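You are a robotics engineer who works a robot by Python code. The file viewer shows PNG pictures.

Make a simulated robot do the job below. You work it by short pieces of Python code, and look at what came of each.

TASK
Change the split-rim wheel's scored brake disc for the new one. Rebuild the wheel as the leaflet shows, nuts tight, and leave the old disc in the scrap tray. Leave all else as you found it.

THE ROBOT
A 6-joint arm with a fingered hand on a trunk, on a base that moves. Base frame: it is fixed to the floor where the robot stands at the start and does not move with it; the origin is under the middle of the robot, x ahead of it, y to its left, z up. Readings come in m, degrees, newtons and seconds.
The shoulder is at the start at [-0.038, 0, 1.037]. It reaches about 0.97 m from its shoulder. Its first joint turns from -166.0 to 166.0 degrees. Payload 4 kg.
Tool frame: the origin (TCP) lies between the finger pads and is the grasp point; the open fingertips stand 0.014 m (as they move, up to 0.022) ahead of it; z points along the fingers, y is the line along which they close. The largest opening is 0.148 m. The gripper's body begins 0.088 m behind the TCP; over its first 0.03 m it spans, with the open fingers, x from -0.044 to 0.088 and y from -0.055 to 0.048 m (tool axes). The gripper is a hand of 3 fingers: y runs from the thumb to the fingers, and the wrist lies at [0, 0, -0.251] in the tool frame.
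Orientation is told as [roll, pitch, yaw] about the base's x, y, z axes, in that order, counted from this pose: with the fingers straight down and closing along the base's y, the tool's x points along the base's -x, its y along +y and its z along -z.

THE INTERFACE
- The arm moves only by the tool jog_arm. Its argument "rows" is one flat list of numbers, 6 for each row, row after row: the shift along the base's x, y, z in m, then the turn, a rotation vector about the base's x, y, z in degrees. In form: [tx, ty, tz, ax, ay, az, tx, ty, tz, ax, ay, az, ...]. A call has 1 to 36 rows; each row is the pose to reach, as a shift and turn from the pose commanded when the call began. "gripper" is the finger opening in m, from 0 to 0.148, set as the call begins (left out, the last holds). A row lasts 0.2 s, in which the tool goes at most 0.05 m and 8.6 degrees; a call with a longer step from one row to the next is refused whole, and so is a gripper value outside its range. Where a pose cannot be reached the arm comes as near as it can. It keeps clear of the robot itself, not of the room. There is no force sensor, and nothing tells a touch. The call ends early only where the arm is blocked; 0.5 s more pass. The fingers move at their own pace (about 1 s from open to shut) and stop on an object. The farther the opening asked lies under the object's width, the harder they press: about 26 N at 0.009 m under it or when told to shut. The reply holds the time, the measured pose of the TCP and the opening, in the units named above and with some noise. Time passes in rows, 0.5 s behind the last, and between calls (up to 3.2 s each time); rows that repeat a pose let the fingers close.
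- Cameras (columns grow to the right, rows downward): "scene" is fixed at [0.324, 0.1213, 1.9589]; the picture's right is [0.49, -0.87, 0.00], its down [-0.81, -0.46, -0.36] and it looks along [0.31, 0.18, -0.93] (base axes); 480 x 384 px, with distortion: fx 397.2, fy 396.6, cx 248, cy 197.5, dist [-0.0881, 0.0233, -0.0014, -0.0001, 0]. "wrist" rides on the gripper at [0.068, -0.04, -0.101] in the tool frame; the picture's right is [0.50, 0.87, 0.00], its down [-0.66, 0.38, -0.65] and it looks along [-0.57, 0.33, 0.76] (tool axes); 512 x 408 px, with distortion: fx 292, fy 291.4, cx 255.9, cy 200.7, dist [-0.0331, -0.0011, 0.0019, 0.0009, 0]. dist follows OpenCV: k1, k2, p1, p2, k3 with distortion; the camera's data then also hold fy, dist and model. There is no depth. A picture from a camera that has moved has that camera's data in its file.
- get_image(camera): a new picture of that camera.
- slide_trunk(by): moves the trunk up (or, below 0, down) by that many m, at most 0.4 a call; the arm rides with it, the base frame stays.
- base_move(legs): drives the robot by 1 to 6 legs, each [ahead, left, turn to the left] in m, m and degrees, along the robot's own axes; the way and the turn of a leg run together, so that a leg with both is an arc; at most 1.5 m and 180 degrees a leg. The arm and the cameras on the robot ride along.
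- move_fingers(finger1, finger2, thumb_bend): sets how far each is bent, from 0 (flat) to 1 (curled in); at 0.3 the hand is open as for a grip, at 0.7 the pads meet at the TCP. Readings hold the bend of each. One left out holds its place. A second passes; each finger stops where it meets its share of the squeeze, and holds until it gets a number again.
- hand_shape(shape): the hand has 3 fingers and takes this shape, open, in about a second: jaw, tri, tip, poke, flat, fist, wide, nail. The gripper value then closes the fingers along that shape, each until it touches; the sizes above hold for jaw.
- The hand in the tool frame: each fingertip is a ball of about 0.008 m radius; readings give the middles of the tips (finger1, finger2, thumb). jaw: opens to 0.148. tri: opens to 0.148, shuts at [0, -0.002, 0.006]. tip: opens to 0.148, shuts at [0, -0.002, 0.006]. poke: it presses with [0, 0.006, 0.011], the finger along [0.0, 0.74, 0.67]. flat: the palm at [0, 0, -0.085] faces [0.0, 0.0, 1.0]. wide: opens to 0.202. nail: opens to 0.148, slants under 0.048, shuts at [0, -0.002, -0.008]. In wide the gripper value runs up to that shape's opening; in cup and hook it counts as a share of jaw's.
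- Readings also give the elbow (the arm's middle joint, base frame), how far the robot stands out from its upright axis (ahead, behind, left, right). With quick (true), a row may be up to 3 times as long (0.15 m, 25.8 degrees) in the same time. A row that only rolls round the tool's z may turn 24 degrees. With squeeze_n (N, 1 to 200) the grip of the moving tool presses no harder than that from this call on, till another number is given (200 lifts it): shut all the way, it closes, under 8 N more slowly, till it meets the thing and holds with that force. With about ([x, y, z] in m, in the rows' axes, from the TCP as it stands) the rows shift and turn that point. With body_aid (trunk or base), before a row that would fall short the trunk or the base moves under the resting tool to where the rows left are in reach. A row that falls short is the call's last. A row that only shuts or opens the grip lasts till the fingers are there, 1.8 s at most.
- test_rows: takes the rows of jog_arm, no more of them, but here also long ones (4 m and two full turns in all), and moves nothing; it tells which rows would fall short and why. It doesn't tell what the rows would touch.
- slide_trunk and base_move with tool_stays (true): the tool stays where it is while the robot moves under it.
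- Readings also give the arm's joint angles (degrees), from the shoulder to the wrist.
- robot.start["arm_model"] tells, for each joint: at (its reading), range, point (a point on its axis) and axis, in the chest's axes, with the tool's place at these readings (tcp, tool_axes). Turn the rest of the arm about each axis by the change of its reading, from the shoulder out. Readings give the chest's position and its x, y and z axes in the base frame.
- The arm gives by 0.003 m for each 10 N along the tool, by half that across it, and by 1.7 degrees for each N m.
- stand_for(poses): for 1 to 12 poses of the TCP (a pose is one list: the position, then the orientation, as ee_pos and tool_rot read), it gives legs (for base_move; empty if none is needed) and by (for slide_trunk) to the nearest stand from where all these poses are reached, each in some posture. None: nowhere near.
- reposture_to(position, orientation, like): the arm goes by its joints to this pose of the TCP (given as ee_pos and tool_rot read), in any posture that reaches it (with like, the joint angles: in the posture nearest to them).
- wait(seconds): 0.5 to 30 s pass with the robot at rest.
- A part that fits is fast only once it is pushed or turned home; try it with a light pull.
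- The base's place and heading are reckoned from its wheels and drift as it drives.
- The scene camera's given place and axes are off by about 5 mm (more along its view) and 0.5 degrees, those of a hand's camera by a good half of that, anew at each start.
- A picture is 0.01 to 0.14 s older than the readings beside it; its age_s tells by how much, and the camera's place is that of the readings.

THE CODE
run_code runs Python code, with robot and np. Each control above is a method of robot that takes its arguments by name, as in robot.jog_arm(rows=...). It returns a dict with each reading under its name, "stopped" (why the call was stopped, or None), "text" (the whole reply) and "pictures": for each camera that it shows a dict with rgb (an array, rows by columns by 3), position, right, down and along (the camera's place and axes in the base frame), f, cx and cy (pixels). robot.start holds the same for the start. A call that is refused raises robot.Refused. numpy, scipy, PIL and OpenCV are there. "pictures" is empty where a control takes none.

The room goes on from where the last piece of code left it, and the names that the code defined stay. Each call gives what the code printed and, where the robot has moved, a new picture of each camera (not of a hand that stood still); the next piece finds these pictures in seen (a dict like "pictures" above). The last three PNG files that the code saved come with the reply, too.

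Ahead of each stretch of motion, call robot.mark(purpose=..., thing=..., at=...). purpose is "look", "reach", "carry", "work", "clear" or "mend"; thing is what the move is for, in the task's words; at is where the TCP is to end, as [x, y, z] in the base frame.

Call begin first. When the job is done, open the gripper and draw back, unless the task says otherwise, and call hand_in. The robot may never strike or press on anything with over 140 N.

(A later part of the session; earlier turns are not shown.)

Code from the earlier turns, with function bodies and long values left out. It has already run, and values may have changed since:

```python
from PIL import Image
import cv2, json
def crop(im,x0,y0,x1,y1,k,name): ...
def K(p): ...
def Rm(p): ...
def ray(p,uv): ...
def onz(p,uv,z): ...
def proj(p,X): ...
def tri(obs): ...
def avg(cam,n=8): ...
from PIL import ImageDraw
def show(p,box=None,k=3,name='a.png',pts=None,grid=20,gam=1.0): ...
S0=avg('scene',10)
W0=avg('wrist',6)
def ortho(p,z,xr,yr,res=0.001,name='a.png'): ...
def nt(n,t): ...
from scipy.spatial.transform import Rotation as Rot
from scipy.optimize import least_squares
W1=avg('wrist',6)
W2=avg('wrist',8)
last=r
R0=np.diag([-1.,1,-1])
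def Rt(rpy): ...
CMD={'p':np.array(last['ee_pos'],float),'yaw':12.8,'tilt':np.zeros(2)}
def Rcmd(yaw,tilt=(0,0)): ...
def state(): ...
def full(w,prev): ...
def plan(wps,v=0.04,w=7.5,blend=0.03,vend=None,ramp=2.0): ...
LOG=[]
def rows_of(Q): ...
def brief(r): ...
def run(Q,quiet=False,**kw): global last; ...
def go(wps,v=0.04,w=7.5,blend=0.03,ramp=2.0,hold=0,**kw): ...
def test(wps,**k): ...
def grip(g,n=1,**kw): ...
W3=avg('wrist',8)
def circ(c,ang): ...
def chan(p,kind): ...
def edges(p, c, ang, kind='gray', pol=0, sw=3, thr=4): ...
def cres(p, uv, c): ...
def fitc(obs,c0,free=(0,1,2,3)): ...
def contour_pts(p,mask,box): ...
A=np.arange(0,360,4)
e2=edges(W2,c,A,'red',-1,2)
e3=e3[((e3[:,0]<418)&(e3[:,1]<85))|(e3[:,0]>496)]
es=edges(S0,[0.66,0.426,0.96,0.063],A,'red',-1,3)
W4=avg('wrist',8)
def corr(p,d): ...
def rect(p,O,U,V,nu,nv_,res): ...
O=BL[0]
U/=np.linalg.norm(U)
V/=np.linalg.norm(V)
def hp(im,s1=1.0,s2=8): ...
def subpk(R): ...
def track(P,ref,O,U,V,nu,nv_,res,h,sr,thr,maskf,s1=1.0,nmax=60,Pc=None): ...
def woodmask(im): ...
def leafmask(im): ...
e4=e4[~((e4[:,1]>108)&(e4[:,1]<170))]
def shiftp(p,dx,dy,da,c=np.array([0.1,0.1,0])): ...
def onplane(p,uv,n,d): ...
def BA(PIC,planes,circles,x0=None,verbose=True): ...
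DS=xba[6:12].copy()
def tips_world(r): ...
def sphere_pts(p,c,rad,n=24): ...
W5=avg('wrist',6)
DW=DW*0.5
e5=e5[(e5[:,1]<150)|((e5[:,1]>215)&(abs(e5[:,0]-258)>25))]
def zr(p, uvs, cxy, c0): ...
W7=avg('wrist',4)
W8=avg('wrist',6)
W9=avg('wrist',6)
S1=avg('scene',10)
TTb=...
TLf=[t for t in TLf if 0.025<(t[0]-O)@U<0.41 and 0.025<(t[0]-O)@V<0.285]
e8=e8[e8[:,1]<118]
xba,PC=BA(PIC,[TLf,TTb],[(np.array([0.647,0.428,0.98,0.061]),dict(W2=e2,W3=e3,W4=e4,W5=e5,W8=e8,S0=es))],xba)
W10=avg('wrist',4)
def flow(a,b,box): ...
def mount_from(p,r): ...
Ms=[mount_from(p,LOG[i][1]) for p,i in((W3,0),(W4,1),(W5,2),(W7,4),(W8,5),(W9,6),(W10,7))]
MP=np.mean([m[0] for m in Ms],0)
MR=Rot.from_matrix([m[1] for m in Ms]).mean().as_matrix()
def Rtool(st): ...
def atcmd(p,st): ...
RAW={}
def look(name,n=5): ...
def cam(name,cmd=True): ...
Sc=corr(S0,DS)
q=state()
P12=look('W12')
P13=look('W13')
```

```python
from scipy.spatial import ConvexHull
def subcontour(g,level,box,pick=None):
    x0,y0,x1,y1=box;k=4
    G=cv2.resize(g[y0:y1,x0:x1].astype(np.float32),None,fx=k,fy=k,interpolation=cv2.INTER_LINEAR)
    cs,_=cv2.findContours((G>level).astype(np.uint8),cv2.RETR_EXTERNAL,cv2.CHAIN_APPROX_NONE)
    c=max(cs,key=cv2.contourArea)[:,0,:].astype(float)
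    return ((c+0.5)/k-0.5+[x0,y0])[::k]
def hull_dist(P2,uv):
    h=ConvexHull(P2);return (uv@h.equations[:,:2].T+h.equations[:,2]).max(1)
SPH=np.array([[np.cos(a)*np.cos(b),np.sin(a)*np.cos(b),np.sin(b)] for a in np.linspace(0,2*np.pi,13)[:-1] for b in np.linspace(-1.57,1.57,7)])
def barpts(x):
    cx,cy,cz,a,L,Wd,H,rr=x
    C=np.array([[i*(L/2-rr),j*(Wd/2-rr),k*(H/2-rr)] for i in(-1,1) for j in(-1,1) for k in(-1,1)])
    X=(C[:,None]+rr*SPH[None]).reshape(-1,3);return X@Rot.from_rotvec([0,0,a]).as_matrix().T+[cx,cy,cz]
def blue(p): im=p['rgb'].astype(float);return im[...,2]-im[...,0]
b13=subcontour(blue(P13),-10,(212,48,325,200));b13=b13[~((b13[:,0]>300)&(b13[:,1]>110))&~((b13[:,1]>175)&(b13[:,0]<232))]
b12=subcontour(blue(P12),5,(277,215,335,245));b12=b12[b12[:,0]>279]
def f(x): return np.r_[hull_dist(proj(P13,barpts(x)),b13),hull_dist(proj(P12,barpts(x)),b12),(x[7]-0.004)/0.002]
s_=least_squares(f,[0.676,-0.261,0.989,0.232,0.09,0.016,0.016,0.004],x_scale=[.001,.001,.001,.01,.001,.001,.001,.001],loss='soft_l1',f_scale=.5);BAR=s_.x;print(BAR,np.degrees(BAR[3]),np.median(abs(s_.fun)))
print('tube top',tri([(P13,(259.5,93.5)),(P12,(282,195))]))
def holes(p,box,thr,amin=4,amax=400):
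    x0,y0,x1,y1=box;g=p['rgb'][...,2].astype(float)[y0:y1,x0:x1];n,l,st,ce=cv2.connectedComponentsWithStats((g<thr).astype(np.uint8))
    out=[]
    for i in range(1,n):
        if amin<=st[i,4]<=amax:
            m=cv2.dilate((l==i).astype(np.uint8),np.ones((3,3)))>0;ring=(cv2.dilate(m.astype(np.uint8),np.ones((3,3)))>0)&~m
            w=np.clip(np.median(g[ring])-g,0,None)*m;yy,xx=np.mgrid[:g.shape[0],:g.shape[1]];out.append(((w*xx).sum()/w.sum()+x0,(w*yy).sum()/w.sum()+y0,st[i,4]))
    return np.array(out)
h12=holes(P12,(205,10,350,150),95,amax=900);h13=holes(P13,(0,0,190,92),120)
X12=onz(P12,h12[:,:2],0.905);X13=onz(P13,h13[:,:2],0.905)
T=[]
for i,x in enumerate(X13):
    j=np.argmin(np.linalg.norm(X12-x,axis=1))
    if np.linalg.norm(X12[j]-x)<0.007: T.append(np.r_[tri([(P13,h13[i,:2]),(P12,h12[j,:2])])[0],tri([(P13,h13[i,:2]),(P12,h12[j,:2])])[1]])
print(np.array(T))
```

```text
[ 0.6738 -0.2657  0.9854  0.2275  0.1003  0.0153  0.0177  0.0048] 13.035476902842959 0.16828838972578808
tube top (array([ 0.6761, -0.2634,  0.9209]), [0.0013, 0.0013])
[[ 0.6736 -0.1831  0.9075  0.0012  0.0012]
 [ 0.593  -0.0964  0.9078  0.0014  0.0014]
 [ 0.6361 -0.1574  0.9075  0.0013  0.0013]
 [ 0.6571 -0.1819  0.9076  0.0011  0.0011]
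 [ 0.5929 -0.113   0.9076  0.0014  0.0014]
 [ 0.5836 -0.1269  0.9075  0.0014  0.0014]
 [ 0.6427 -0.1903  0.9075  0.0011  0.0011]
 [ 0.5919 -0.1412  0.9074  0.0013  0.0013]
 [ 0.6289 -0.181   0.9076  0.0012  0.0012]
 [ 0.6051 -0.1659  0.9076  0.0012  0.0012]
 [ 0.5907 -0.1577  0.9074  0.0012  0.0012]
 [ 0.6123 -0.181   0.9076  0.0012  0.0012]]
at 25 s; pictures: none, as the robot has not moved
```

```python
off=np.array([-0.0007,-0.0014,0,0,0,0])
for nm,p,i in(('W3',W3,0),('W4',W4,1),('W5',W5,2),('W7',W7,4),('W8',W8,5),('W9',W9,6),('W10',W10,7)):
    p['st']=LOG[i][0]+off;p['r']=LOG[i][1];RAW[nm]=p
def blend(nm,w=0.3):
    p=RAW[nm];a=atcmd(p,p['st']);q=dict(p);q['position']=(1-w)*a['position']+w*p['position']
    for k in('right','down','along'): q[k]=(1-w)*a[k]+w*p[k]
    return q
def BA2(PIC,planes,circles,x0=None,verbose=True,pn_sd=(0.0004,0.001),pts3=()):
    # planes: list of (tracks, kind, init) kind 'h' horizontal or 'f' free
    keys=list(PIC);wk=[k for k in keys if k[0]=='W']
    npl=[1 if k=='h' else 3 for _,k,_ in planes];o1=15+sum(npl);o2=o1+4*len(circles)
    def unpack(x):
        dw,ds,db=x[:6],x[6:12],x[12:15];cs=x[o1:o2].reshape(-1,4);pn=x[o2:].reshape(-1,6);P={}
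        for k in keys:
            if k[0]=='S': P[k]=corr(PIC[k],ds)
            else:
                P[k]=corr(PIC[k],dw+pn[wk.index(k)])
                if k in('W0','W1'): P[k]=shiftp(P[k],*db)
        return P,dw,ds,db,x[15:o1],cs,pn
    idx=[{k:([i for i,t in enumerate(T) if k in t[1]],np.array([t[1][k] for t in T if k in t[1]])) for k in keys if any(k in t[1] for t in T)} for T,_,_ in planes]
    psd=np.array([[.0009]*3+[.0022]*3 if k in('W0','W1','W2') else [pn_sd[0]]*3+[pn_sd[1]]*3 for k in wk])
    def f(x):
        P,dw,ds,db,pl,cs,pn=unpack(x);res=[];o=0
        for (T,kind,_),I,m in zip(planes,idx,npl):
            if kind=='f': n=np.array([1,pl[o],pl[o+1]]);d=pl[o+2]
            else: n=np.array([0,0,1.]);d=pl[o]
            o+=m;Xs=np.zeros((len(T),3));ws=np.zeros(len(T))
            for k,(ii,uv) in I.items():
                X=onplane(P[k],uv,n,d);w=(P[k]['f']/np.linalg.norm(X-P[k]['position'],axis=1))**2
                Xs[ii]+=X*w[:,None];ws[ii]+=w
            Xs/=np.maximum(ws,1e-9)[:,None]
            for k,(ii,uv) in I.items(): res.append((proj(P[k],Xs[ii])-uv).ravel()/0.35)
        for c,(c0,ob) in zip(cs,circles):
            for k,uv in ob.items(): res.append(cres(P[k],uv,c)/1.0)
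        for ob in pts3:
            X=tri([(P[k],uv) for k,uv in ob.items()])[0]
            for k,uv in ob.items(): res.append((proj(P[k],X)[0]-uv)/0.4)
        res=np.concatenate(res);res=np.sign(res)*np.sqrt(2*np.log1p(res**2/2))
        return np.r_[res,dw/([.002]*3+[.004]*3),ds/([.005,.005,.01]+[.009]*3),db/[.005,.005,.01],(pn/psd).ravel()]
    x=np.r_[np.zeros(15),np.concatenate([np.atleast_1d(i) for _,_,i in planes]),np.concatenate([c[0] for c in circles]) if circles else [],np.zeros(6*len(wk))]
    if x0 is not None: x[:15]=x0[:15]
    s=least_squares(f,x,x_scale=0.001,max_nfev=25)
    P,dw,ds,db,pl,cs,pn=unpack(s.x);sd=np.sqrt(np.diag(np.linalg.inv(s.jac.T@s.jac)))
    if verbose:
        print('rms',np.sqrt(np.mean(s.fun**2)));print('dw',dw,sd[:6]);print('ds',ds);print('db',db);print('planes',pl,sd[15]);print(cs,sd[o1:o1+4])
        for k,v in zip(wk,pn): print(k,np.round(v*1000,1))
    return s.x,P
PIC={'S0':S0,'W0':W0,'W1':W1,'W2':W2};PIC.update({k:blend(k) for k in('W3','W4','W5','W7','W8','W9','W10','W12','W13')})
Pc={k:corr(p,DS if k[0]=='S' else DW) for k,p in PIC.items()}
for k in('W0','W1'): Pc[k]=shiftp(Pc[k],*xba[12:15])
def discmask(im): return np.ones(im.shape[:2],bool)
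TD=track({k:PIC[k] for k in('W12','W13','W0','W1','S0')},'W12',np.array([0.735,-0.036,0.9075]),np.array([0,-1.,0]),np.array([-1.,0,0]),360,360,0.0005,12,16,0.75,discmask,1.5,60,Pc)
TD=[t for t in TD if np.linalg.norm(t[0][:2]-[0.645,-0.127])<0.065 and np.linalg.norm(t[0][:2]-[0.645,-0.127])>0.045];print(len(TD),{k:sum(k in t[1] for t in TD) for k in PIC})
TT2=track({k:PIC[k] for k in('W9','W10','W8','W7','W5','W4')},'W9',np.array([0.62,0.65,0.878]),np.array([0,-1.,0]),np.array([-1.,0,0]),400,320,0.001,14,8,0.85,woodmask,2,40,Pc);print(len(TT2))
e7=edges(Pc['W7'],[0.6475,0.4275,0.979,0.062],A,'red',-1,6);e7=e7[e7[:,1]<135]
nn=np.cross(U,V);nn/=nn[0]
PLANES=[(TTb+TT2,'h',0.878),(TLf,'f',[nn[1],nn[2],nn@O]),(TD,'h',0.9075)]
CIRC=[(np.array([0.647,0.428,0.98,0.061]),dict(W2=e2,W3=e3,W4=e4,W5=e5,W7=e7,W8=e8,S0=es))]
xba,PC=BA2(PIC,PLANES,CIRC,xba)
```

```text
24 {'S0': 24, 'W0': 21, 'W1': 24, 'W2': 0, 'W3': 0, 'W4': 0, 'W5': 0, 'W7': 0, 'W8': 0, 'W9': 0, 'W10': 0, 'W12': 24, 'W13': 13}
5
rms 0.4991748736658313
dw [-0.0016 -0.0046 -0.0043 -0.0043  0.0004 -0.0027] [0.0006 0.0013 0.0015 0.001  0.0012 0.0011]
ds [-0.0055  0.0009  0.0064 -0.0033 -0.0059  0.0041]
db [ 0.0032  0.0012 -0.0014]
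planes [ 0.8765  0.2343 -0.5914  0.3366  0.9059] 0.002017241045950331
[[0.6442 0.428  0.9793 0.0623]] [0.0006 0.0006 0.002  0.0001]
W0 [ 0.1 -0.6 -1.2  0.2  0.1  0. ]
W1 [-0.1  0.2  1.8  4.6  2.2  2.3]
W2 [ 0.1 -0.2 -1.5 -0.8 -0.1 -0. ]
W3 [-0.5 -0.1  0.6 -0.1 -1.6 -0.4]
W4 [ 0.5 -0.4 -0.4 -0.3  0.7 -0.6]
W5 [ 0.   0.2 -0.9 -0.5 -0.1 -0. ]
W7 [-0.3  0.2  0.5 -0.3 -0.3 -0.1]
W8 [ 0.2  0.3  0.1 -0.3  0.8  0.5]
W9 [-0.2 -0.1 -0.3  0.2 -0.7  0.7]
W10 [ 0.2  0.1  0.3  0.   0.5 -0.8]
W12 [-0.  -0.1 -0.   0.2  0.2 -0.3]
W13 [-0.  -0.2  0.1  0.1  0.   0.3]
at 25 s; pictures: none, as the robot has not moved
```

```python
zc=MR.T@np.array([0,0,-1.])  # world up in the camera frame
DW=xba[:6].copy();DW[:3]+=zc*0.0052;print(DW)
DS=xba[6:12].copy();DS[:3]+=Rm(S0).T@[0,0,0.0052];Sc=corr(S0,DS)
P12=cam('W12');P13=cam('W13')
def tipsw(name):
    p=RAW[name];return p['st'][:3]+np.array(p['r']['fingertips'])@Rtool(p['st']).T
for nm,fn in(('W13','a.png'),('W5','b.png')):
    P=cam(nm);show(P,(130,100,390,280),4,fn,pts=np.vstack([sphere_pts(P,c,0.008) for c in tipsw(nm)]),gam=0.8)
s_=least_squares(f,BAR,x_scale=[.001,.001,.001,.01,.001,.001,.001,.001],loss='soft_l1',f_scale=.5);BAR=s_.x;print(BAR,np.degrees(BAR[3]),np.median(abs(s_.fun)))
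TUBE=tri([(P13,(259.5,93.5)),(P12,(282,195))]);print('tube top',TUBE)
print(fitc([(cam('W4'),e4),(cam('W5'),e5),(cam('W7'),e7),(cam('W8'),e8)],[0.645,0.428,0.984,0.062]))
```

```text
[-0.0016 -0.0012 -0.0082 -0.0043  0.0004 -0.0027]
[ 0.6751 -0.2624  0.9911  0.231   0.1005  0.0153  0.0178  0.0049] 13.236566503917958 0.15418773054787493
tube top (array([ 0.6758, -0.2616,  0.9244]), [0.0002, 0.0002])
(array([0.6471, 0.4261, 0.978 , 0.0648]), 0.3403426726644764)
at 25 s; pictures: a.png, b.png
```

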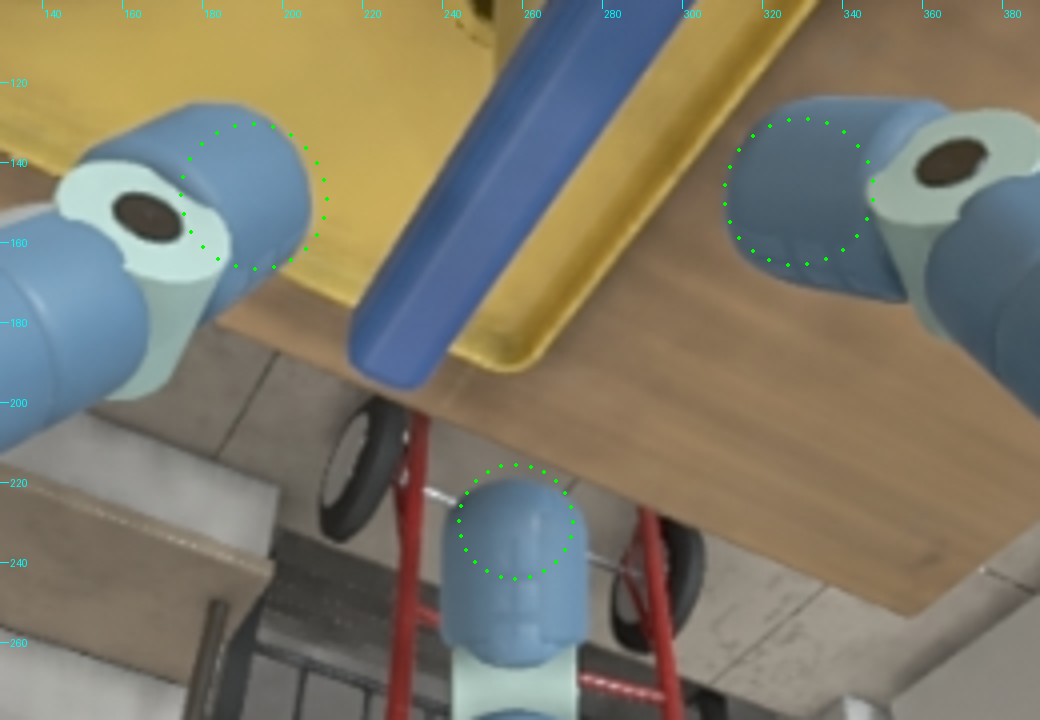

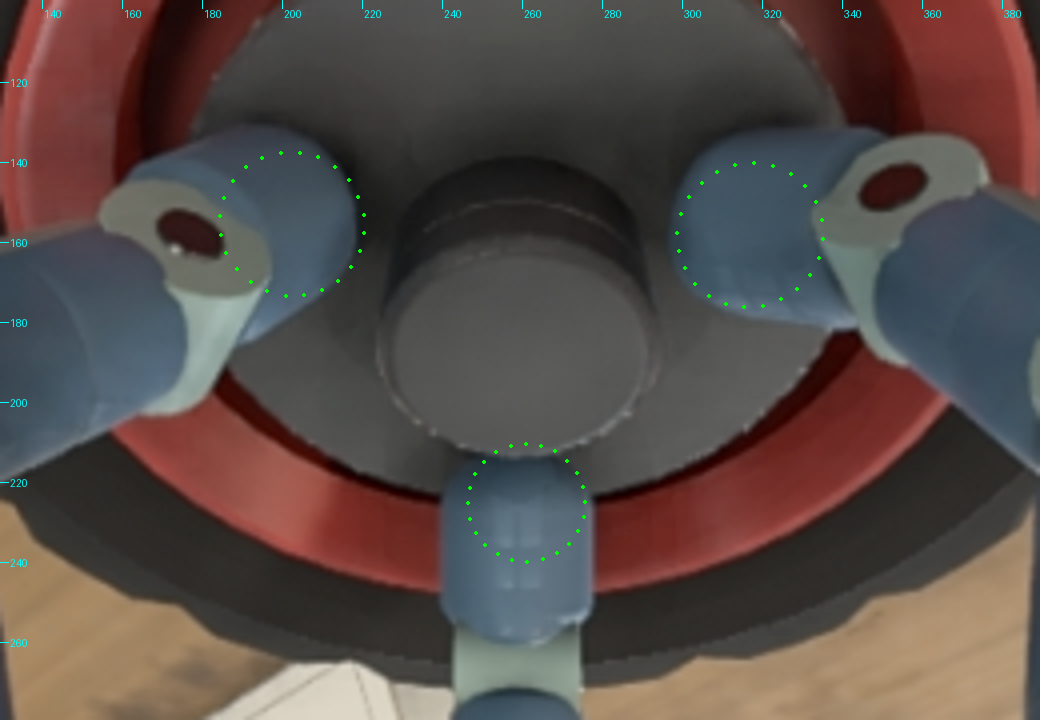

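```python
DW=xba[:6].copy();DW[:3]+=zc*0.004;print(DW)
robot.mark(purpose='reach',thing='socket wrench',at=[0.6753,-0.2622,0.994])
r=robot.move_fingers(finger1=0.51,finger2=0.51,thumb_bend=0.585);print(brief(r),r['fingertips'])
r=go([[0.6753,-0.2622,0.994,-166.8]],v=0.025);print(r['fingertips'])
P14=look('W14')
show(P14,(130,40,390,280),4,'a.png',pts=np.vstack([sphere_pts(P14,c,0.008) for c in tipsw('W14')]+[proj(P14,barpts(BAR))[ConvexHull(proj(P14,barpts(BAR))).vertices]]),gam=0.8)
```

```text
[-0.0016 -0.002  -0.0073 -0.0043  0.0004 -0.0027]
t=25.9 pos=[0.6761, -0.2599, 1.045] rot=[0.1, -0.3, -166.6] w=0.0486 bend=[0.51, 0.51, 0.58] j=[49.5, 47.9, 0.0, 50.7, 5.0, 77.1, 39.0] stop=None [[0.0365, 0.0214, 0.0063], [-0.0374, 0.0208, 0.006], [0.001, -0.0297, 0.0067]]
t=27.1 pos=[0.6768, -0.2607, 0.9946] rot=[0.0, -0.4, -166.7] w=0.0487 bend=[0.51, 0.51, 0.58] j=[49.2, 50.3, 0.0, 54.8, 5.1, 70.8, 38.7] stop=None  err(mm)= [1.5 1.5 0.6]
[[0.0365, 0.0214, 0.0063], [-0.0374, 0.0208, 0.006], [0.001, -0.0297, 0.0067]]
at 27 s; pictures: scene, wrist, a.png
```

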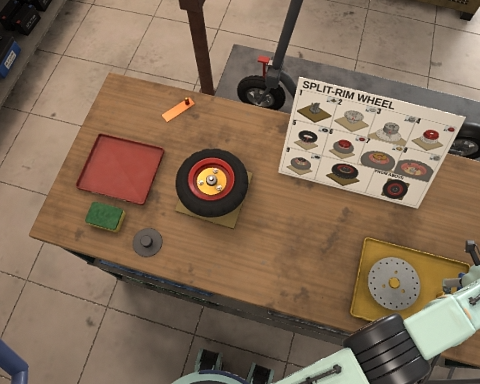

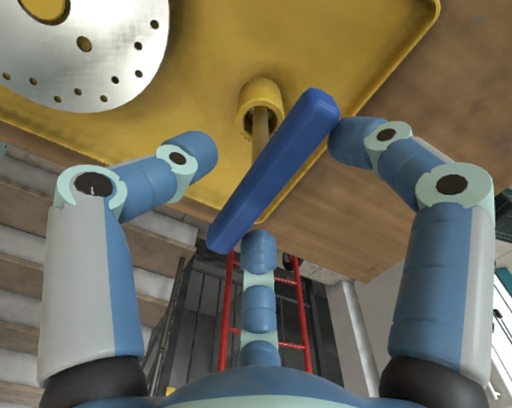

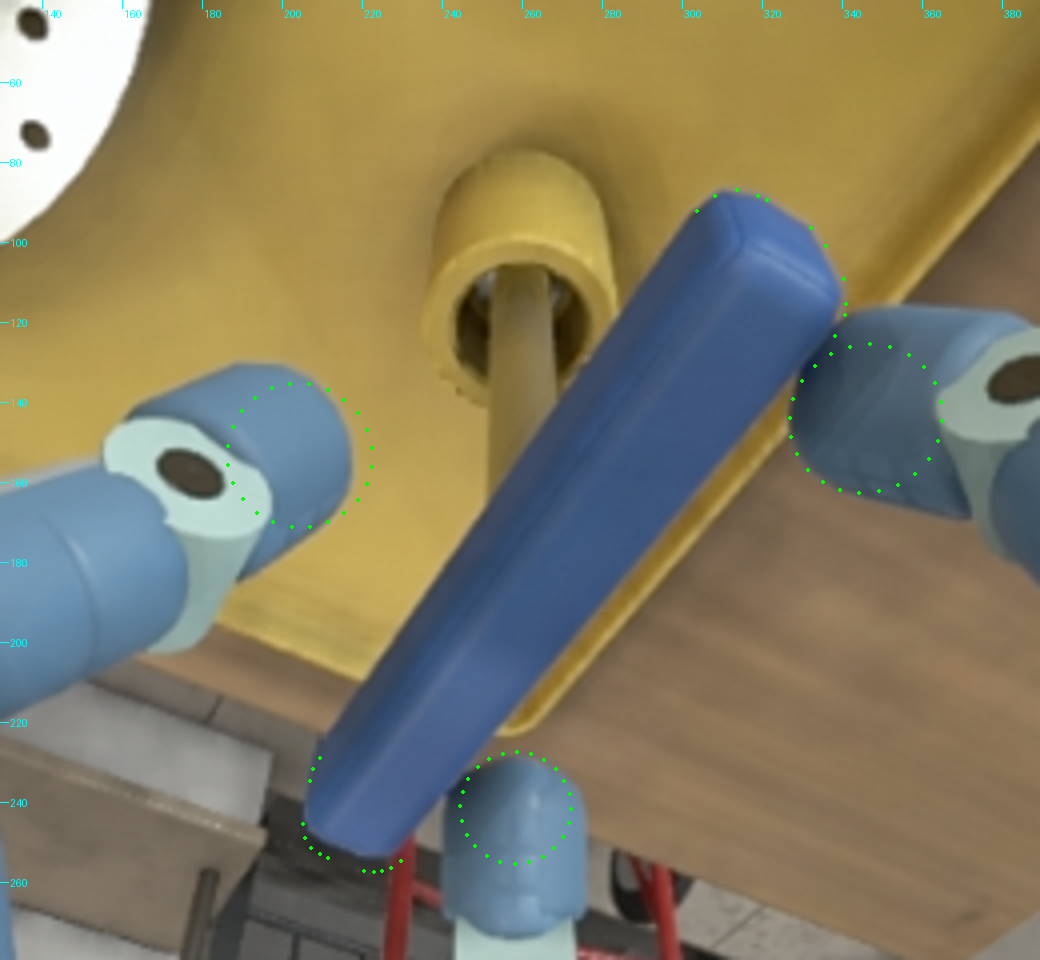

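```python
r=robot.move_fingers(finger1=0.61,finger2=0.61,thumb_bend=0.76);last=r;print(brief(r),r['fingertips'])
P15=look('W15')
show(P15,(130,40,390,280),4,'a.png',pts=np.vstack([sphere_pts(P15,c,0.008) for c in tipsw('W15')]+[proj(P15,barpts(BAR))[ConvexHull(proj(P15,barpts(BAR))).vertices]]),gam=0.8)
```

```text
t=28.3 pos=[0.6771, -0.2613, 0.995] rot=[0.1, -0.3, -166.6] w=0.0194 bend=[0.59, 0.59, 0.7] j=[49.3, 50.2, 0.0, 54.8, 5.1, 70.9, 38.7] stop=None [[0.023, 0.017, 0.0071], [-0.0226, 0.0164, 0.0068], [0.0004, -0.0089, 0.0062]]
at 28 s; pictures: scene, wrist, a.png
```

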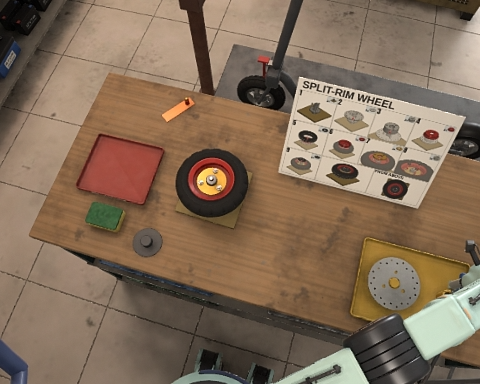

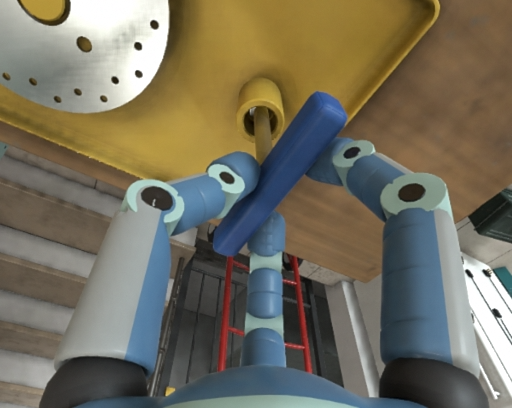

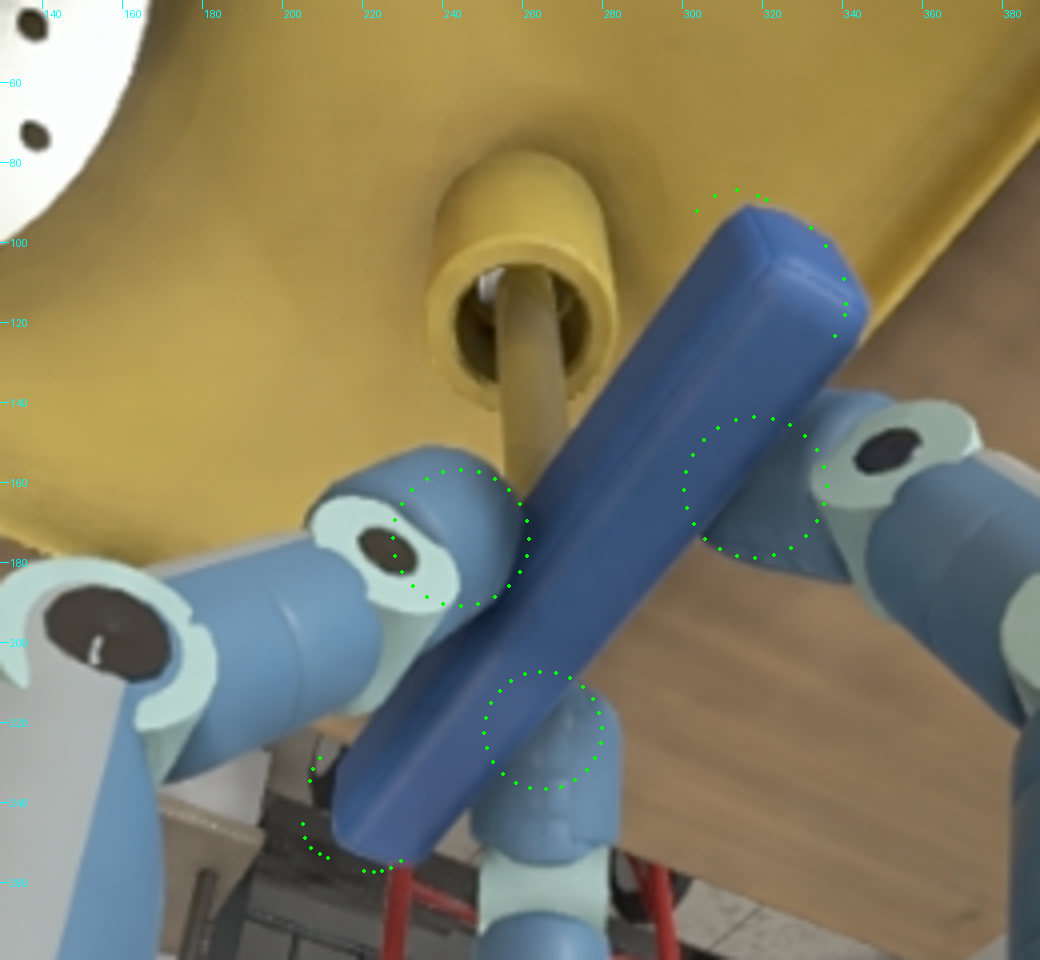

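```python
WR_PICK=state().copy()
S1c=corr(S1,DS)
for z in(0.965,0.972): print(onz(S1c,[(214.8,170.4),(200.3,181.9),(218.3,187.1),(210.8,178)],z))
print(tri([(S1c,(200.3,181.9)),(cam('W8'),(272,72))]),tri([(cam('W7'),(281,80)),(cam('W8'),(272,72))]))
robot.mark(purpose='carry',thing='socket wrench',at=[0.645,0.428,1.15])
p=CMD['p'].copy()
r=go([[p[0],p[1],1.05]],v=0.02)
P16=look('W16',4)
r=go([[p[0]-0.005,p[1]+0.01,1.075],[0.63,0.05,1.13,-175],[0.645,0.39,1.15,-190]],v=0.048,blend=0.08);print(r['fingertips'])
P17=look('W17')
show(P16,(160,40,360,200),5,'a.png',gam=0.8)
show(P17,(130,0,390,220),5,'b.png',gam=0.8)
```

```text
[[0.676  0.4363 0.965 ]
 [0.6273 0.4532 0.965 ]
 [0.6379 0.4024 0.965 ]
 [0.6511 0.4341 0.965 ]]
[[0.6735 0.4341 0.972 ]
 [0.6252 0.4509 0.972 ]
 [0.6357 0.4005 0.972 ]
 [0.6488 0.432  0.972 ]]
(array([0.6242, 0.4503, 0.9739]), [0.0004, 0.0004]) (array([0.6257, 0.4509, 0.9652]), [0.0016, 0.0016])
t=29.6 pos=[0.6756, -0.2622, 1.0495] rot=[0.1, -0.3, -166.6] w=0.0193 bend=[0.59, 0.6, 0.7] j=[49.8, 48.0, 0.0, 49.8, 5.0, 78.0, 38.8] stop=None  err(mm)= [ 0.3  0.  -0.5]
t=33.2 pos=[0.6466, 0.3928, 1.1496] rot=[0.2, -0.3, 170.3] w=0.0189 bend=[0.6, 0.6, 0.7] j=[-15.6, 25.9, 0.0, 69.5, -1.8, 78.4, 128.4] stop=None  err(mm)= [ 1.6  2.8 -0.4]
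[[0.0217, 0.0137, 0.0071], [-0.0211, 0.0152, 0.0063], [0.0004, -0.0109, 0.0078]]
at 33 s; pictures: scene, wrist, a.png, b.png
```

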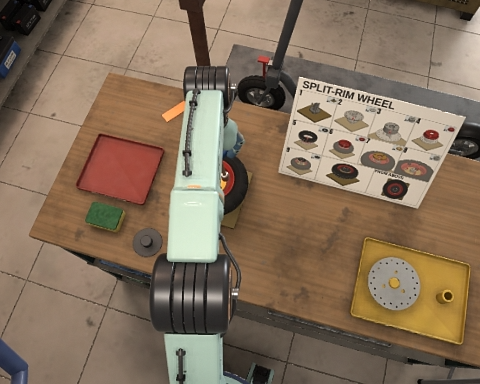

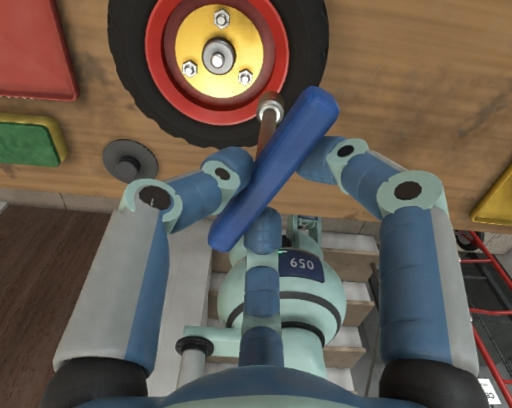

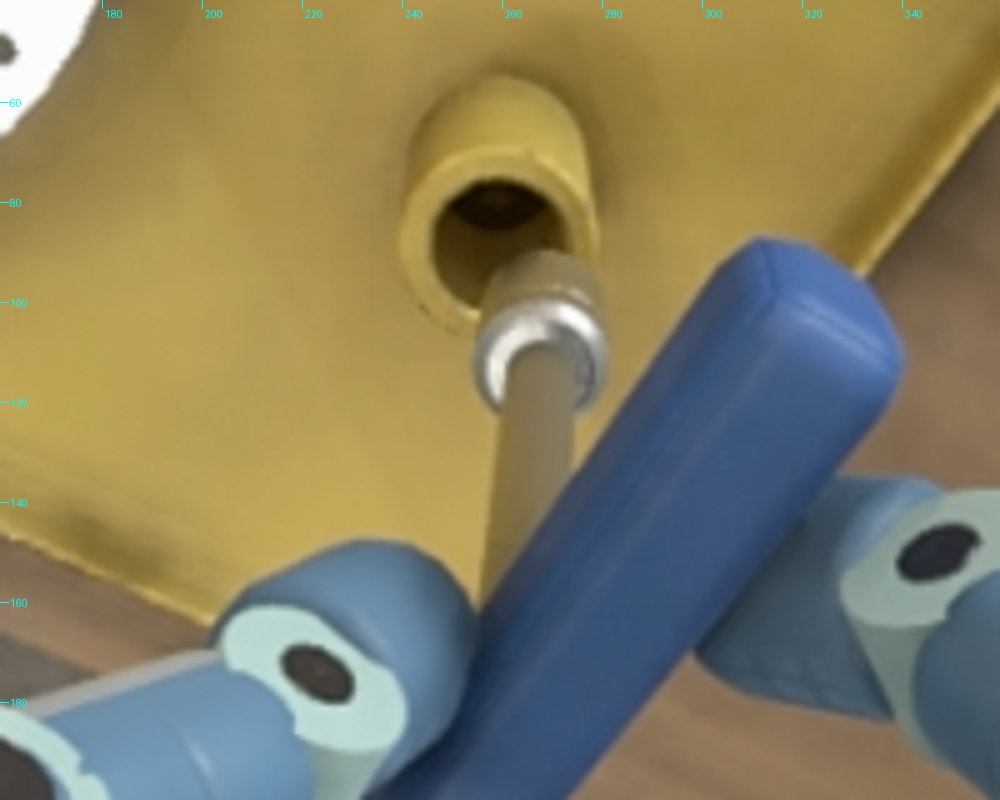

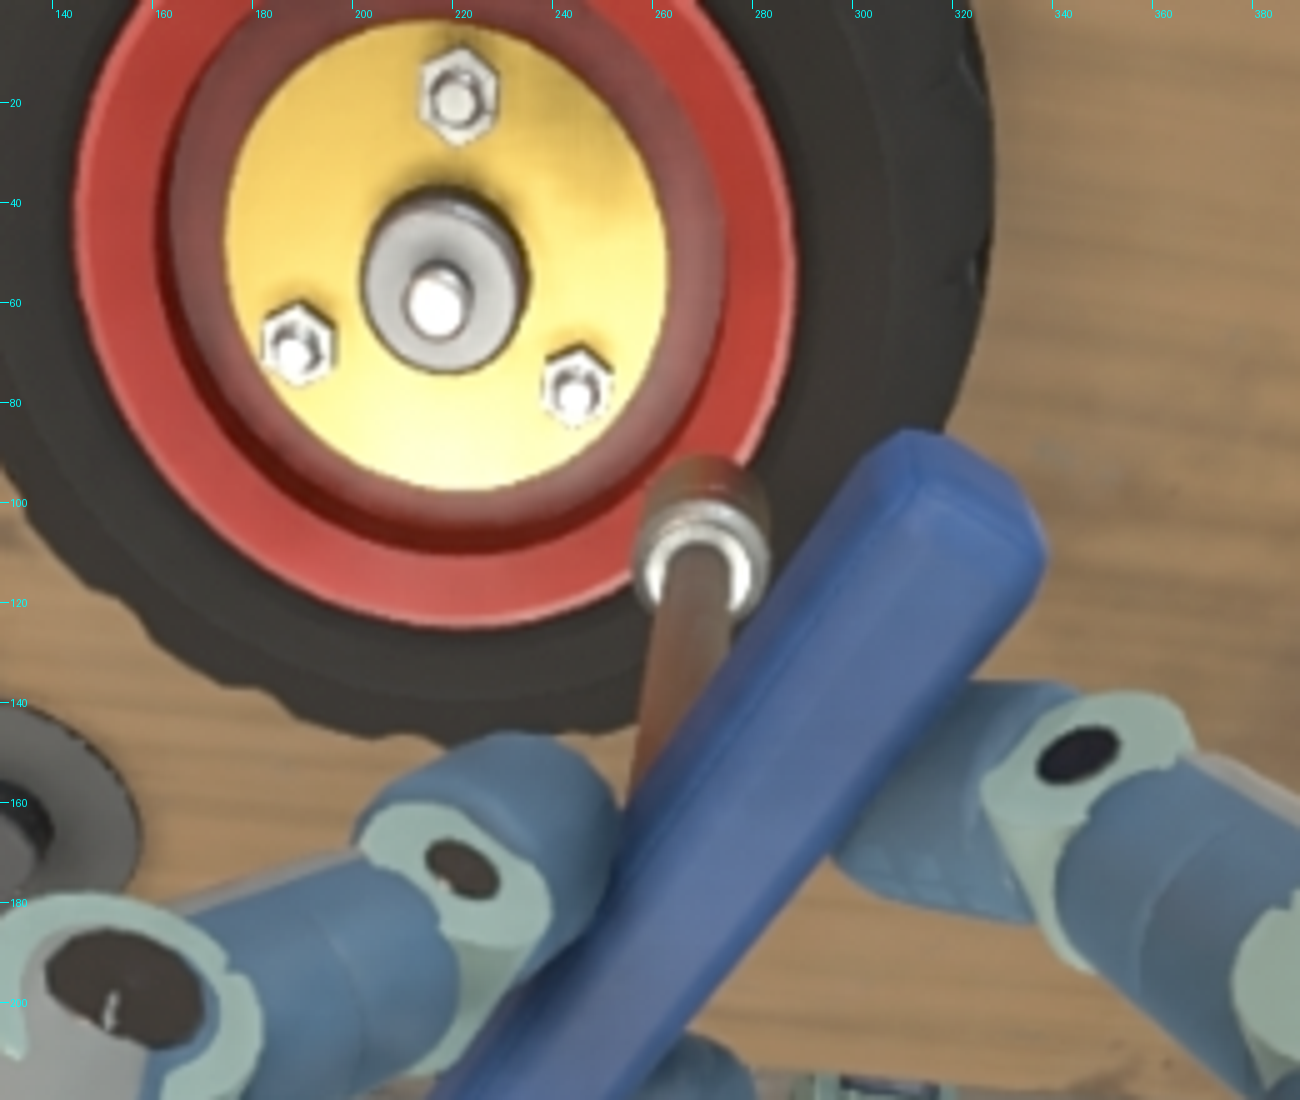

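```python
def refit_circle(p,c0,kind,pol,keep=None,sw=5,free=(0,1,2),A=np.arange(0,360,4),thr=4):
    c=np.array(c0,float)
    for w in(sw,2):
        e=edges(p,c,A,kind,pol,w,thr)
        if keep is not None: e=e[keep(e)]
        c,m=fitc([(p,e)],c,free)
    return c,m,e
c,m,e17=refit_circle(P17,[0.645,0.428,0.983,0.0623],'red',-1,lambda e:~((e[:,0]>252)&(e[:,1]>86)));print('rim',c,m)
def gch(p): return p['rgb'][...,1].astype(float)
_chan=chan
def chan(p,kind): return gch(p) if kind=='g' else _chan(p,kind)
c,m,g17=refit_circle(P17,[0.645,0.428,0.965,0.04],'g',-1);print('ring',c,m)
c,m,g8=refit_circle(cam('W8'),[0.645,0.428,0.965,0.04],'g',-1,lambda e:e[:,1]<90,free=(0,1));print('ring8',c,m)
c,m,g7=refit_circle(cam('W7'),[0.645,0.428,0.965,0.04],'g',-1,lambda e:(e[:,1]<95)&(e[:,1]<60+0.012*(e[:,0]-260)**2+8),free=(0,1));print('ring7',c,m)
PIC['W17']=blend('W17');PIC['W14']=blend('W14')
Pc={k:corr(p,DS if k[0]=='S' else DW) for k,p in PIC.items()}
for k in('W0','W1'): Pc[k]=shiftp(Pc[k],*xba[12:15])
TD=track({k:PIC[k] for k in('W12','W13','W14','W0','W1','S0')},'W12',np.array([0.735,-0.036,0.91]),np.array([0,-1.,0]),np.array([-1.,0,0]),360,360,0.0005,12,16,0.75,discmask,1.5,60,Pc)
TD=[t for t in TD if 0.045<np.linalg.norm(t[0][:2]-[0.645,-0.127])<0.065]
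TTb=track({k:PIC[k] for k in PIC if k not in('W13','W14')},'S0',np.array([0.97,0.85,0.88]),np.array([0,-1.,0]),np.array([-1.,0,0]),560,340,0.002,9,6,0.82,woodmask,1.2,120,Pc)
print({k:sum(k in t[1] for t in TTb) for k in PIC})
PLANES=[(TTb+TT2,'h',0.878),(TLf,'f',[nn[1],nn[2],nn@O]),(TD,'h',0.9075)]
CIRC=[(np.array([0.645,0.428,0.98,0.062]),dict(W2=e2,W3=e3,W4=e4,W5=e5,W7=e7,W8=e8,W17=e17,S0=es)),(np.array([0.645,0.428,0.962,0.04]),dict(W7=g7,W8=g8,W17=g17))]
xba,PC=BA2(PIC,PLANES,CIRC,xba,pts3=[dict(W8=np.array([272,72.5]),W17=np.array([188.3,70.3]))])
```

```text
rim [0.6444 0.4288 0.9839 0.0623] 0.09429056902182234
ring [0.6445 0.4287 0.969  0.04  ] 0.09377692556424157
ring8 [0.6438 0.4277 0.965  0.04  ] 0.18469567840688075
ring7 [0.6442 0.4283 0.965  0.04  ] 0.1533861069883233
{'S0': 61, 'W0': 32, 'W1': 44, 'W2': 29, 'W3': 31, 'W4': 10, 'W5': 4, 'W7': 8, 'W8': 15, 'W9': 0, 'W10': 0, 'W12': 4, 'W13': 0, 'W17': 13, 'W14': 0}
rms 0.4689042967057588
dw [-0.0013 -0.0047 -0.0043 -0.0043  0.0009 -0.0021] [0.0003 0.0013 0.0015 0.0009 0.0008 0.0008]
ds [-0.0049  0.0005  0.0055 -0.0033 -0.0066  0.0049]
db [ 0.0031  0.001  -0.002 ]
planes [ 0.8761  0.2342 -0.5915  0.3371  0.9051] 0.001987356627743744
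[[0.6445 0.4284 0.9792 0.0623]
 [0.6443 0.4283 0.9634 0.0402]] [0.0003 0.0003 0.002  0.0001]
W0 [ 0.1 -0.8 -1.1 -0.1 -0.1 -0.2]
W1 [-0.1  0.4  1.7  4.7  2.1  2.3]
W2 [ 0.2 -0.1 -1.5 -1.  -1.4  0.2]
W3 [-0.5 -0.   0.7 -0.3 -2.2 -0.1]
W4 [ 0.5 -0.3 -0.5 -0.3  0.6 -0.5]
W5 [ 0.1  0.3 -1.  -0.5 -0.2  0.1]
W7 [-0.4  0.3  0.6  0.2  0.5 -0.4]
W8 [ 0.3  0.2  0.1 -0.5  0.5  0.3]
W9 [-0.2 -0.1 -0.3  0.1 -0.7  0.7]
W10 [ 0.2  0.1  0.3  0.   0.6 -0.8]
W12 [-0.2 -0.1 -0.2  0.5  0.5 -1.1]
W13 [ 0.1 -0.3  0.1  0.3  0.1  0.5]
W17 [ 0.  -0.   0.2 -0.5  0.3  0.5]
W14 [-0.  -0.1  0.1 -0.2 -0.1  0.4]
at 33 s; pictures: none, as the robot has not moved
```

```python
DW=xba[:6].copy();DW[:3]+=zc*0.004;DS=xba[6:12].copy();DS[:3]+=Rm(S0).T@[0,0,0.004]
WC=np.array([0.6444,0.4284]);ZT=0.880
P17=cam('W17')
def ortho2(p,z,c,half,res,name=None,pts=(),gam=1):
    xs=c[0]+half-(np.arange(int(2*half/res))+0.5)*res;ys=c[1]+half-(np.arange(int(2*half/res))+0.5)*res
    X,Y=np.meshgrid(xs,ys,indexing='ij');uv=proj(p,np.c_[X.ravel(),Y.ravel(),np.full(X.size,z)]).astype(np.float32)
    im=cv2.remap(p['rgb'],uv[:,0].reshape(X.shape),uv[:,1].reshape(X.shape),cv2.INTER_CUBIC)
    if gam!=1: im=(255*(im/255.)**gam).astype(np.uint8)
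    I=Image.fromarray(im);d=ImageDraw.Draw(I)
    for q in pts:
        u=(c[1]+half-q[1])/res;v=(c[0]+half-q[0])/res;d.ellipse([u-1.5,v-1.5,u+1.5,v+1.5],fill=(0,255,0))
    if name: I.save(name)
    return np.array(I)
def hexpts(c,a,af=0.013): return np.array([[c[0]+af/1.732*np.cos(np.radians(a+60*i)),c[1]+af/1.732*np.sin(np.radians(a+60*i))] for i in range(6)])
print('stud',tri([(cam('W8'),(272,72.5)),(P17,(188.3,70.3))]))
for z in(0.973,0.976):
    X=onz(P17,[(220.7,20),(188.3,70.3),(244.6,78.7)],z);print(X,X.mean(0),np.linalg.norm(X-X.mean(0),axis=1),np.degrees(np.arctan2(*(X-X.mean(0))[:,1::-1].T)))
ST=np.array([WC+0.03*np.array([np.cos(a),np.sin(a)]) for a in np.radians([13.3,133.3,253.3])]);print(ST)
ortho2(P17,0.9735,WC,0.045,0.0001,'a.png',np.vstack([hexpts(c,13.3) for c in ST]+[ST]))
Image.fromarray(np.hstack([ortho2(cam(k),0.9735,ST[1],0.014,0.00006,None,hexpts(ST[1],13.3)) for k in('W7','W8','W17')])).save('b.png')
show(P17,(245,80,295,170),12,'c.png',grid=5,gam=0.8)
```

```text
stud (array([0.6239, 0.4509, 0.9752]), [0.0002, 0.0002])
[[0.6731 0.4342 0.973 ]
 [0.6232 0.4513 0.973 ]
 [0.6337 0.3995 0.973 ]] [0.6433 0.4283 0.973 ] [0.0304 0.0305 0.0304] [  11.1307  131.2773 -108.5296]
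[[0.6737 0.4341 0.976 ]
 [0.6243 0.451  0.976 ]
 [0.6346 0.3998 0.976 ]] [0.6442 0.4283 0.976 ] [0.03   0.0302 0.0301] [  11.1307  131.2773 -108.5296]
[[0.6736 0.4353]
 [0.6238 0.4502]
 [0.6358 0.3997]]
at 33 s; pictures: a.png, b.png, c.png
```

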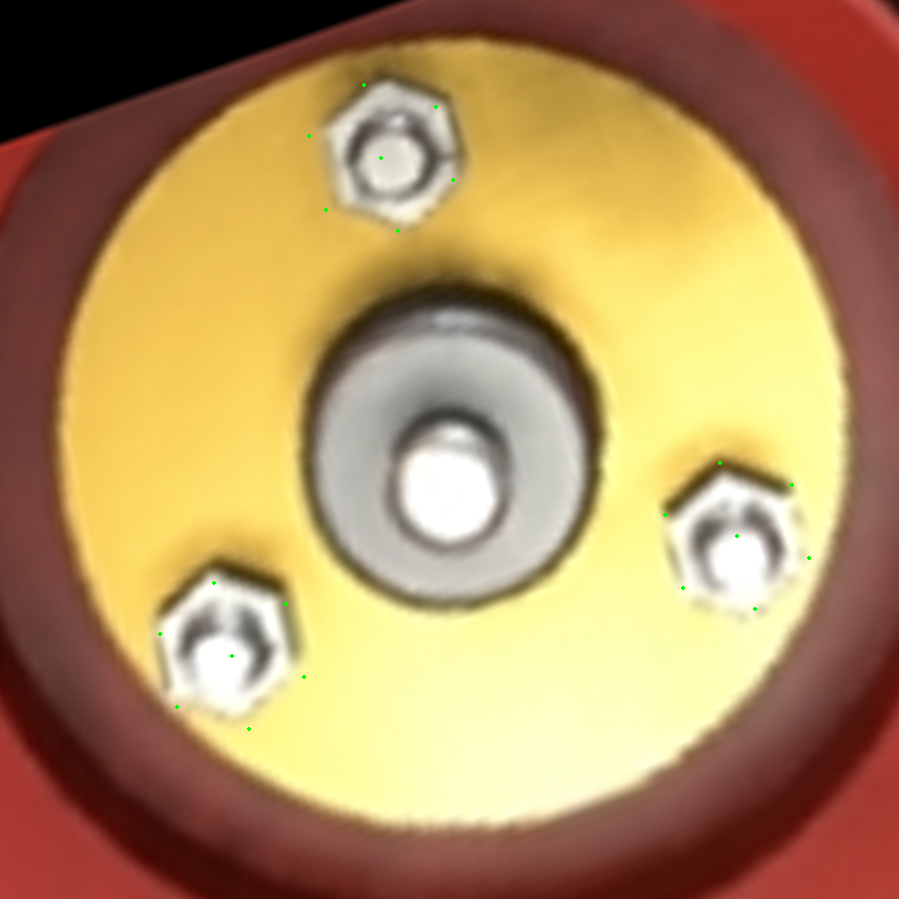

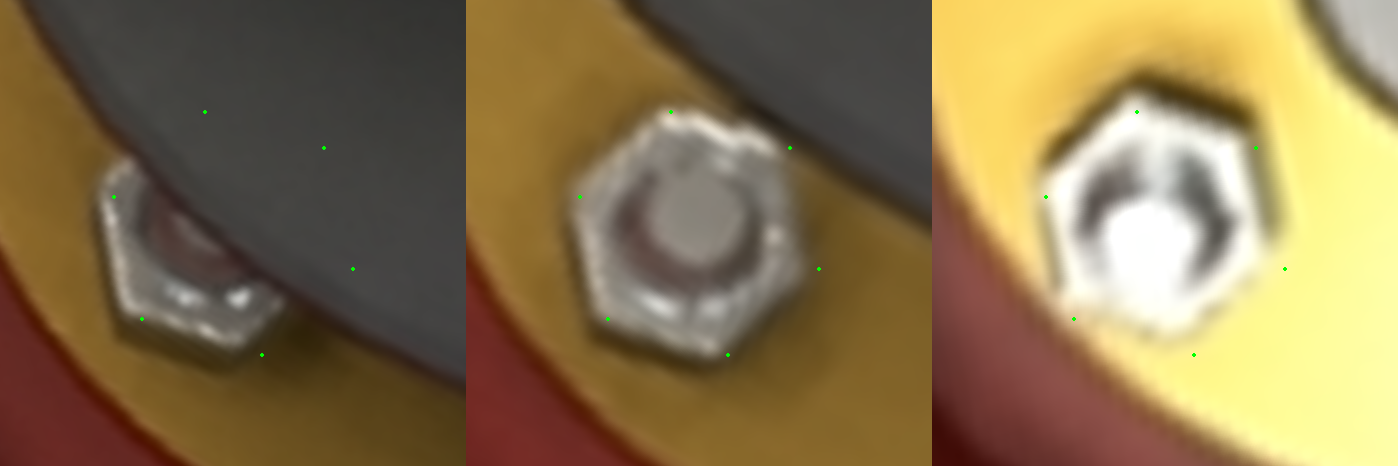

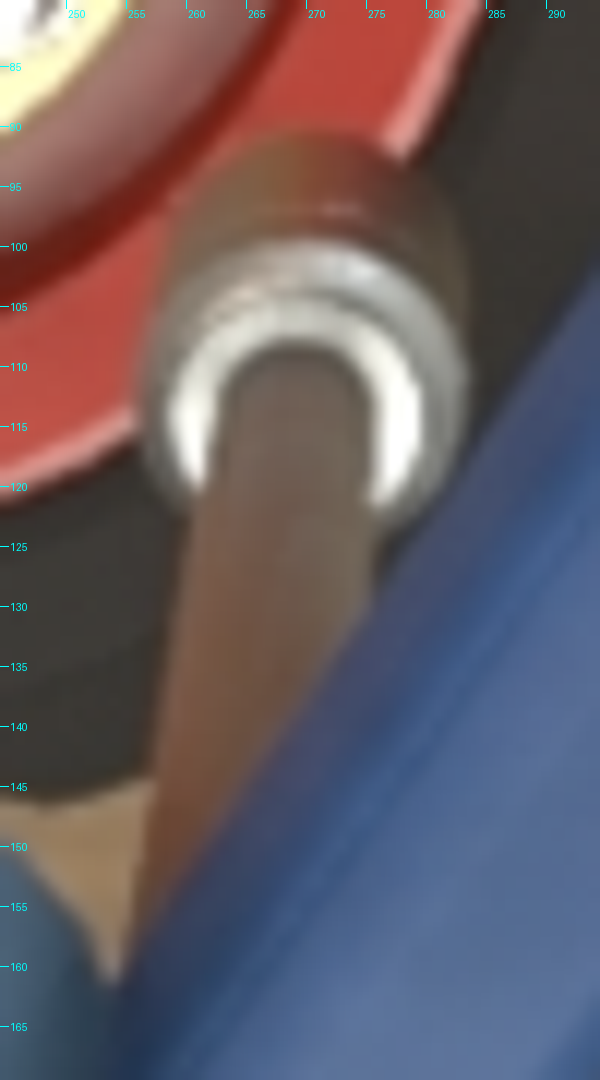

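```python
SA=np.array([11.2,131.2,251.2]);ST=np.array([WC+0.03*np.array([np.cos(a),np.sin(a)]) for a in np.radians(SA)]);print(ST)
def handcam(p):   # camera in a frame with origin at TCP, z up, x,y = base axes at yaw 0 (x_h=-x_tool, y_h=y_tool)
    return corr(atcmd(p,np.zeros(6)),DW)
H17=handcam(RAW['W17'])
def barpts6(x):
    return (barpts([0,0,0,0,0.100,0.0153,0.0178,0.0049]))@Rot.from_rotvec(x[3:6]).as_matrix().T+x[:3]
bb=subcontour(blue(H17),5,(205,80,345,258))
bb=bb[(bb[:,1]<128)|((bb[:,1]>222)&(bb[:,0]<238))|((bb[:,1]<150)&(bb[:,0]<280)&(bb[:,0]>258))|((bb[:,1]>176)&(bb[:,1]<205)&(bb[:,0]>272))]
s_=least_squares(lambda x:hull_dist(proj(H17,barpts6(x)),bb),[0,0,-0.004,0,0,0],x_scale=[.001]*3+[.02]*3,loss='soft_l1',f_scale=.4);print(s_.x[:3],np.degrees(s_.x[3:]),np.median(abs(s_.fun)))
for z in(-0.105,-0.11,-0.115):
    print(z,fitc([(H17,np.array([(270.5,90),(262,93),(279,93.5),(258.5,98),(283,101)]))],[0,0.01,z,0.01],(0,1)), fitc([(H17,np.array([(270.5,90),(262,93),(279,93.5),(258.5,98),(283,101)]))],[0,0.01,z,0.01],(0,1,3)))
for z in(-0.08,-0.085,-0.09): print(z,fitc([(H17,np.array([(270,99.3),(256,113),(283.5,113),(260,122.5),(280,122),(260,103.5),(280,103.3)]))],[0,0.01,z,0.01],(0,1,3)))
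H14=handcam(RAW['W14']);print('shaft in tube',onz(H14,[(260.3,119)],0.9235-0.994))
show(H17,(195,70,355,270),5,'a.png',pts=bb)
```

```text
[[0.6738 0.4342]
 [0.6246 0.451 ]
 [0.6347 0.4   ]]
[-0.0148 -0.0121  0.0303] [16.7703 28.397   5.0913] 2.49471144492405
-0.105 (array([-0.0025,  0.0082, -0.105 ,  0.01  ]), 0.26380033158047916) (array([-0.0032,  0.008 , -0.105 ,  0.0095]), 0.1106941808751618)
-0.11 (array([-0.0012,  0.0094, -0.11  ,  0.01  ]), 0.12614897608108183) (array([-0.0016,  0.0092, -0.11  ,  0.0097]), 0.11069417077715842)
-0.115 (array([ 0.0002,  0.0105, -0.115 ,  0.01  ]), 0.11059790522619814) (array([ 0.0001,  0.0105, -0.115 ,  0.0099]), 0.11069406448211633)
-0.08 (array([-0.0053,  0.0054, -0.08  ,  0.0094]), 0.17666978751653384)
-0.085 (array([-0.0035,  0.0067, -0.085 ,  0.0096]), 0.1766697771140387)
-0.09 (array([-0.0016,  0.0081, -0.09  ,  0.0099]), 0.1766698195352843)
shaft in tube [[-0.0023 -0.0003 -0.0705]]
at 33 s; pictures: a.png
```

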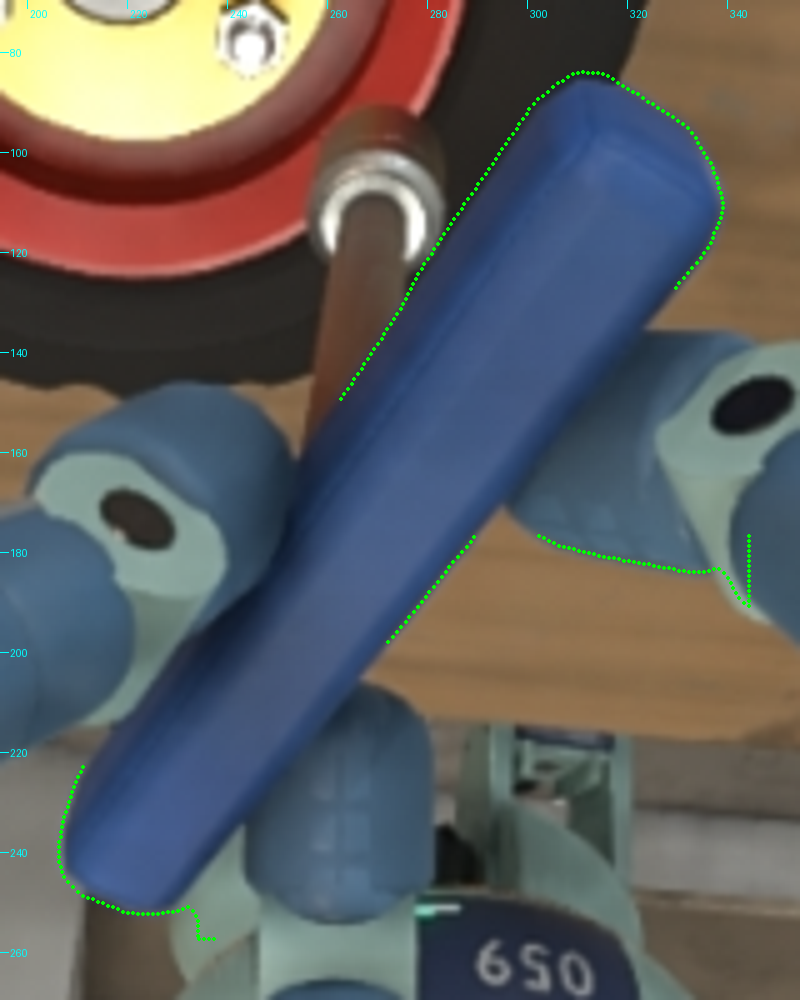

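```python
SH=np.array([-0.0016,0.0092,-0.110]);BH=np.array([-0.0016,0.0005,-0.004])
def wpose(xy,z,yaw,frac=1.0):
    d=SH-BH;beta=-np.degrees(np.arctan2(d[1],-d[2]))*frac
    tilt=beta*np.array([np.cos(np.radians(yaw)),np.sin(np.radians(yaw))])
    top=np.array([xy[0],xy[1],z+np.linalg.norm(d)])
    return np.r_[top-Rcmd(yaw,tilt).apply(BH),yaw,tilt]
robot.mark(purpose='carry',thing='socket wrench',at=list(wpose(ST[0],0.98,-205)[:3]))
r=go([wpose(ST[0],1.005,-205),wpose(ST[0],0.981,-205)],v=0.025);print(r['fingertips'])
P18=look('W18')
c,m,e18=refit_circle(P18,[*WC,0.9832,0.0623],'red',-1,lambda e:(e[:,0]<258)&(e[:,1]<145)|(e[:,1]<80));print('rim',c,m)
show(P18,(190,50,350,190),8,'a.png',grid=10,gam=0.8,pts=np.vstack([proj(P18,circ([*ST[0],0.981,0.0097],np.arange(0,360,15))),proj(P18,np.c_[ST,[0.9755]*3]),proj(P18,circ([*WC,0.9674,0.0402],np.arange(0,360,10)))]))
```

```text
t=34.6 pos=[0.6731, 0.4346, 1.0913] rot=[-4.6, -0.2, 154.9] w=0.0187 bend=[0.6, 0.61, 0.7] j=[-16.7, 32.3, 0.0, 68.3, 0.9, 69.2, 144.3] stop=None  err(mm)= [ 0.6 -0.5 -0.1]
[[0.0217, 0.0137, 0.0071], [-0.0208, 0.0142, 0.006], [0.0004, -0.0109, 0.0078]]
rim [0.6445 0.4299 0.984  0.0623] 0.08480034536006392
at 35 s; pictures: scene, wrist, a.png
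```

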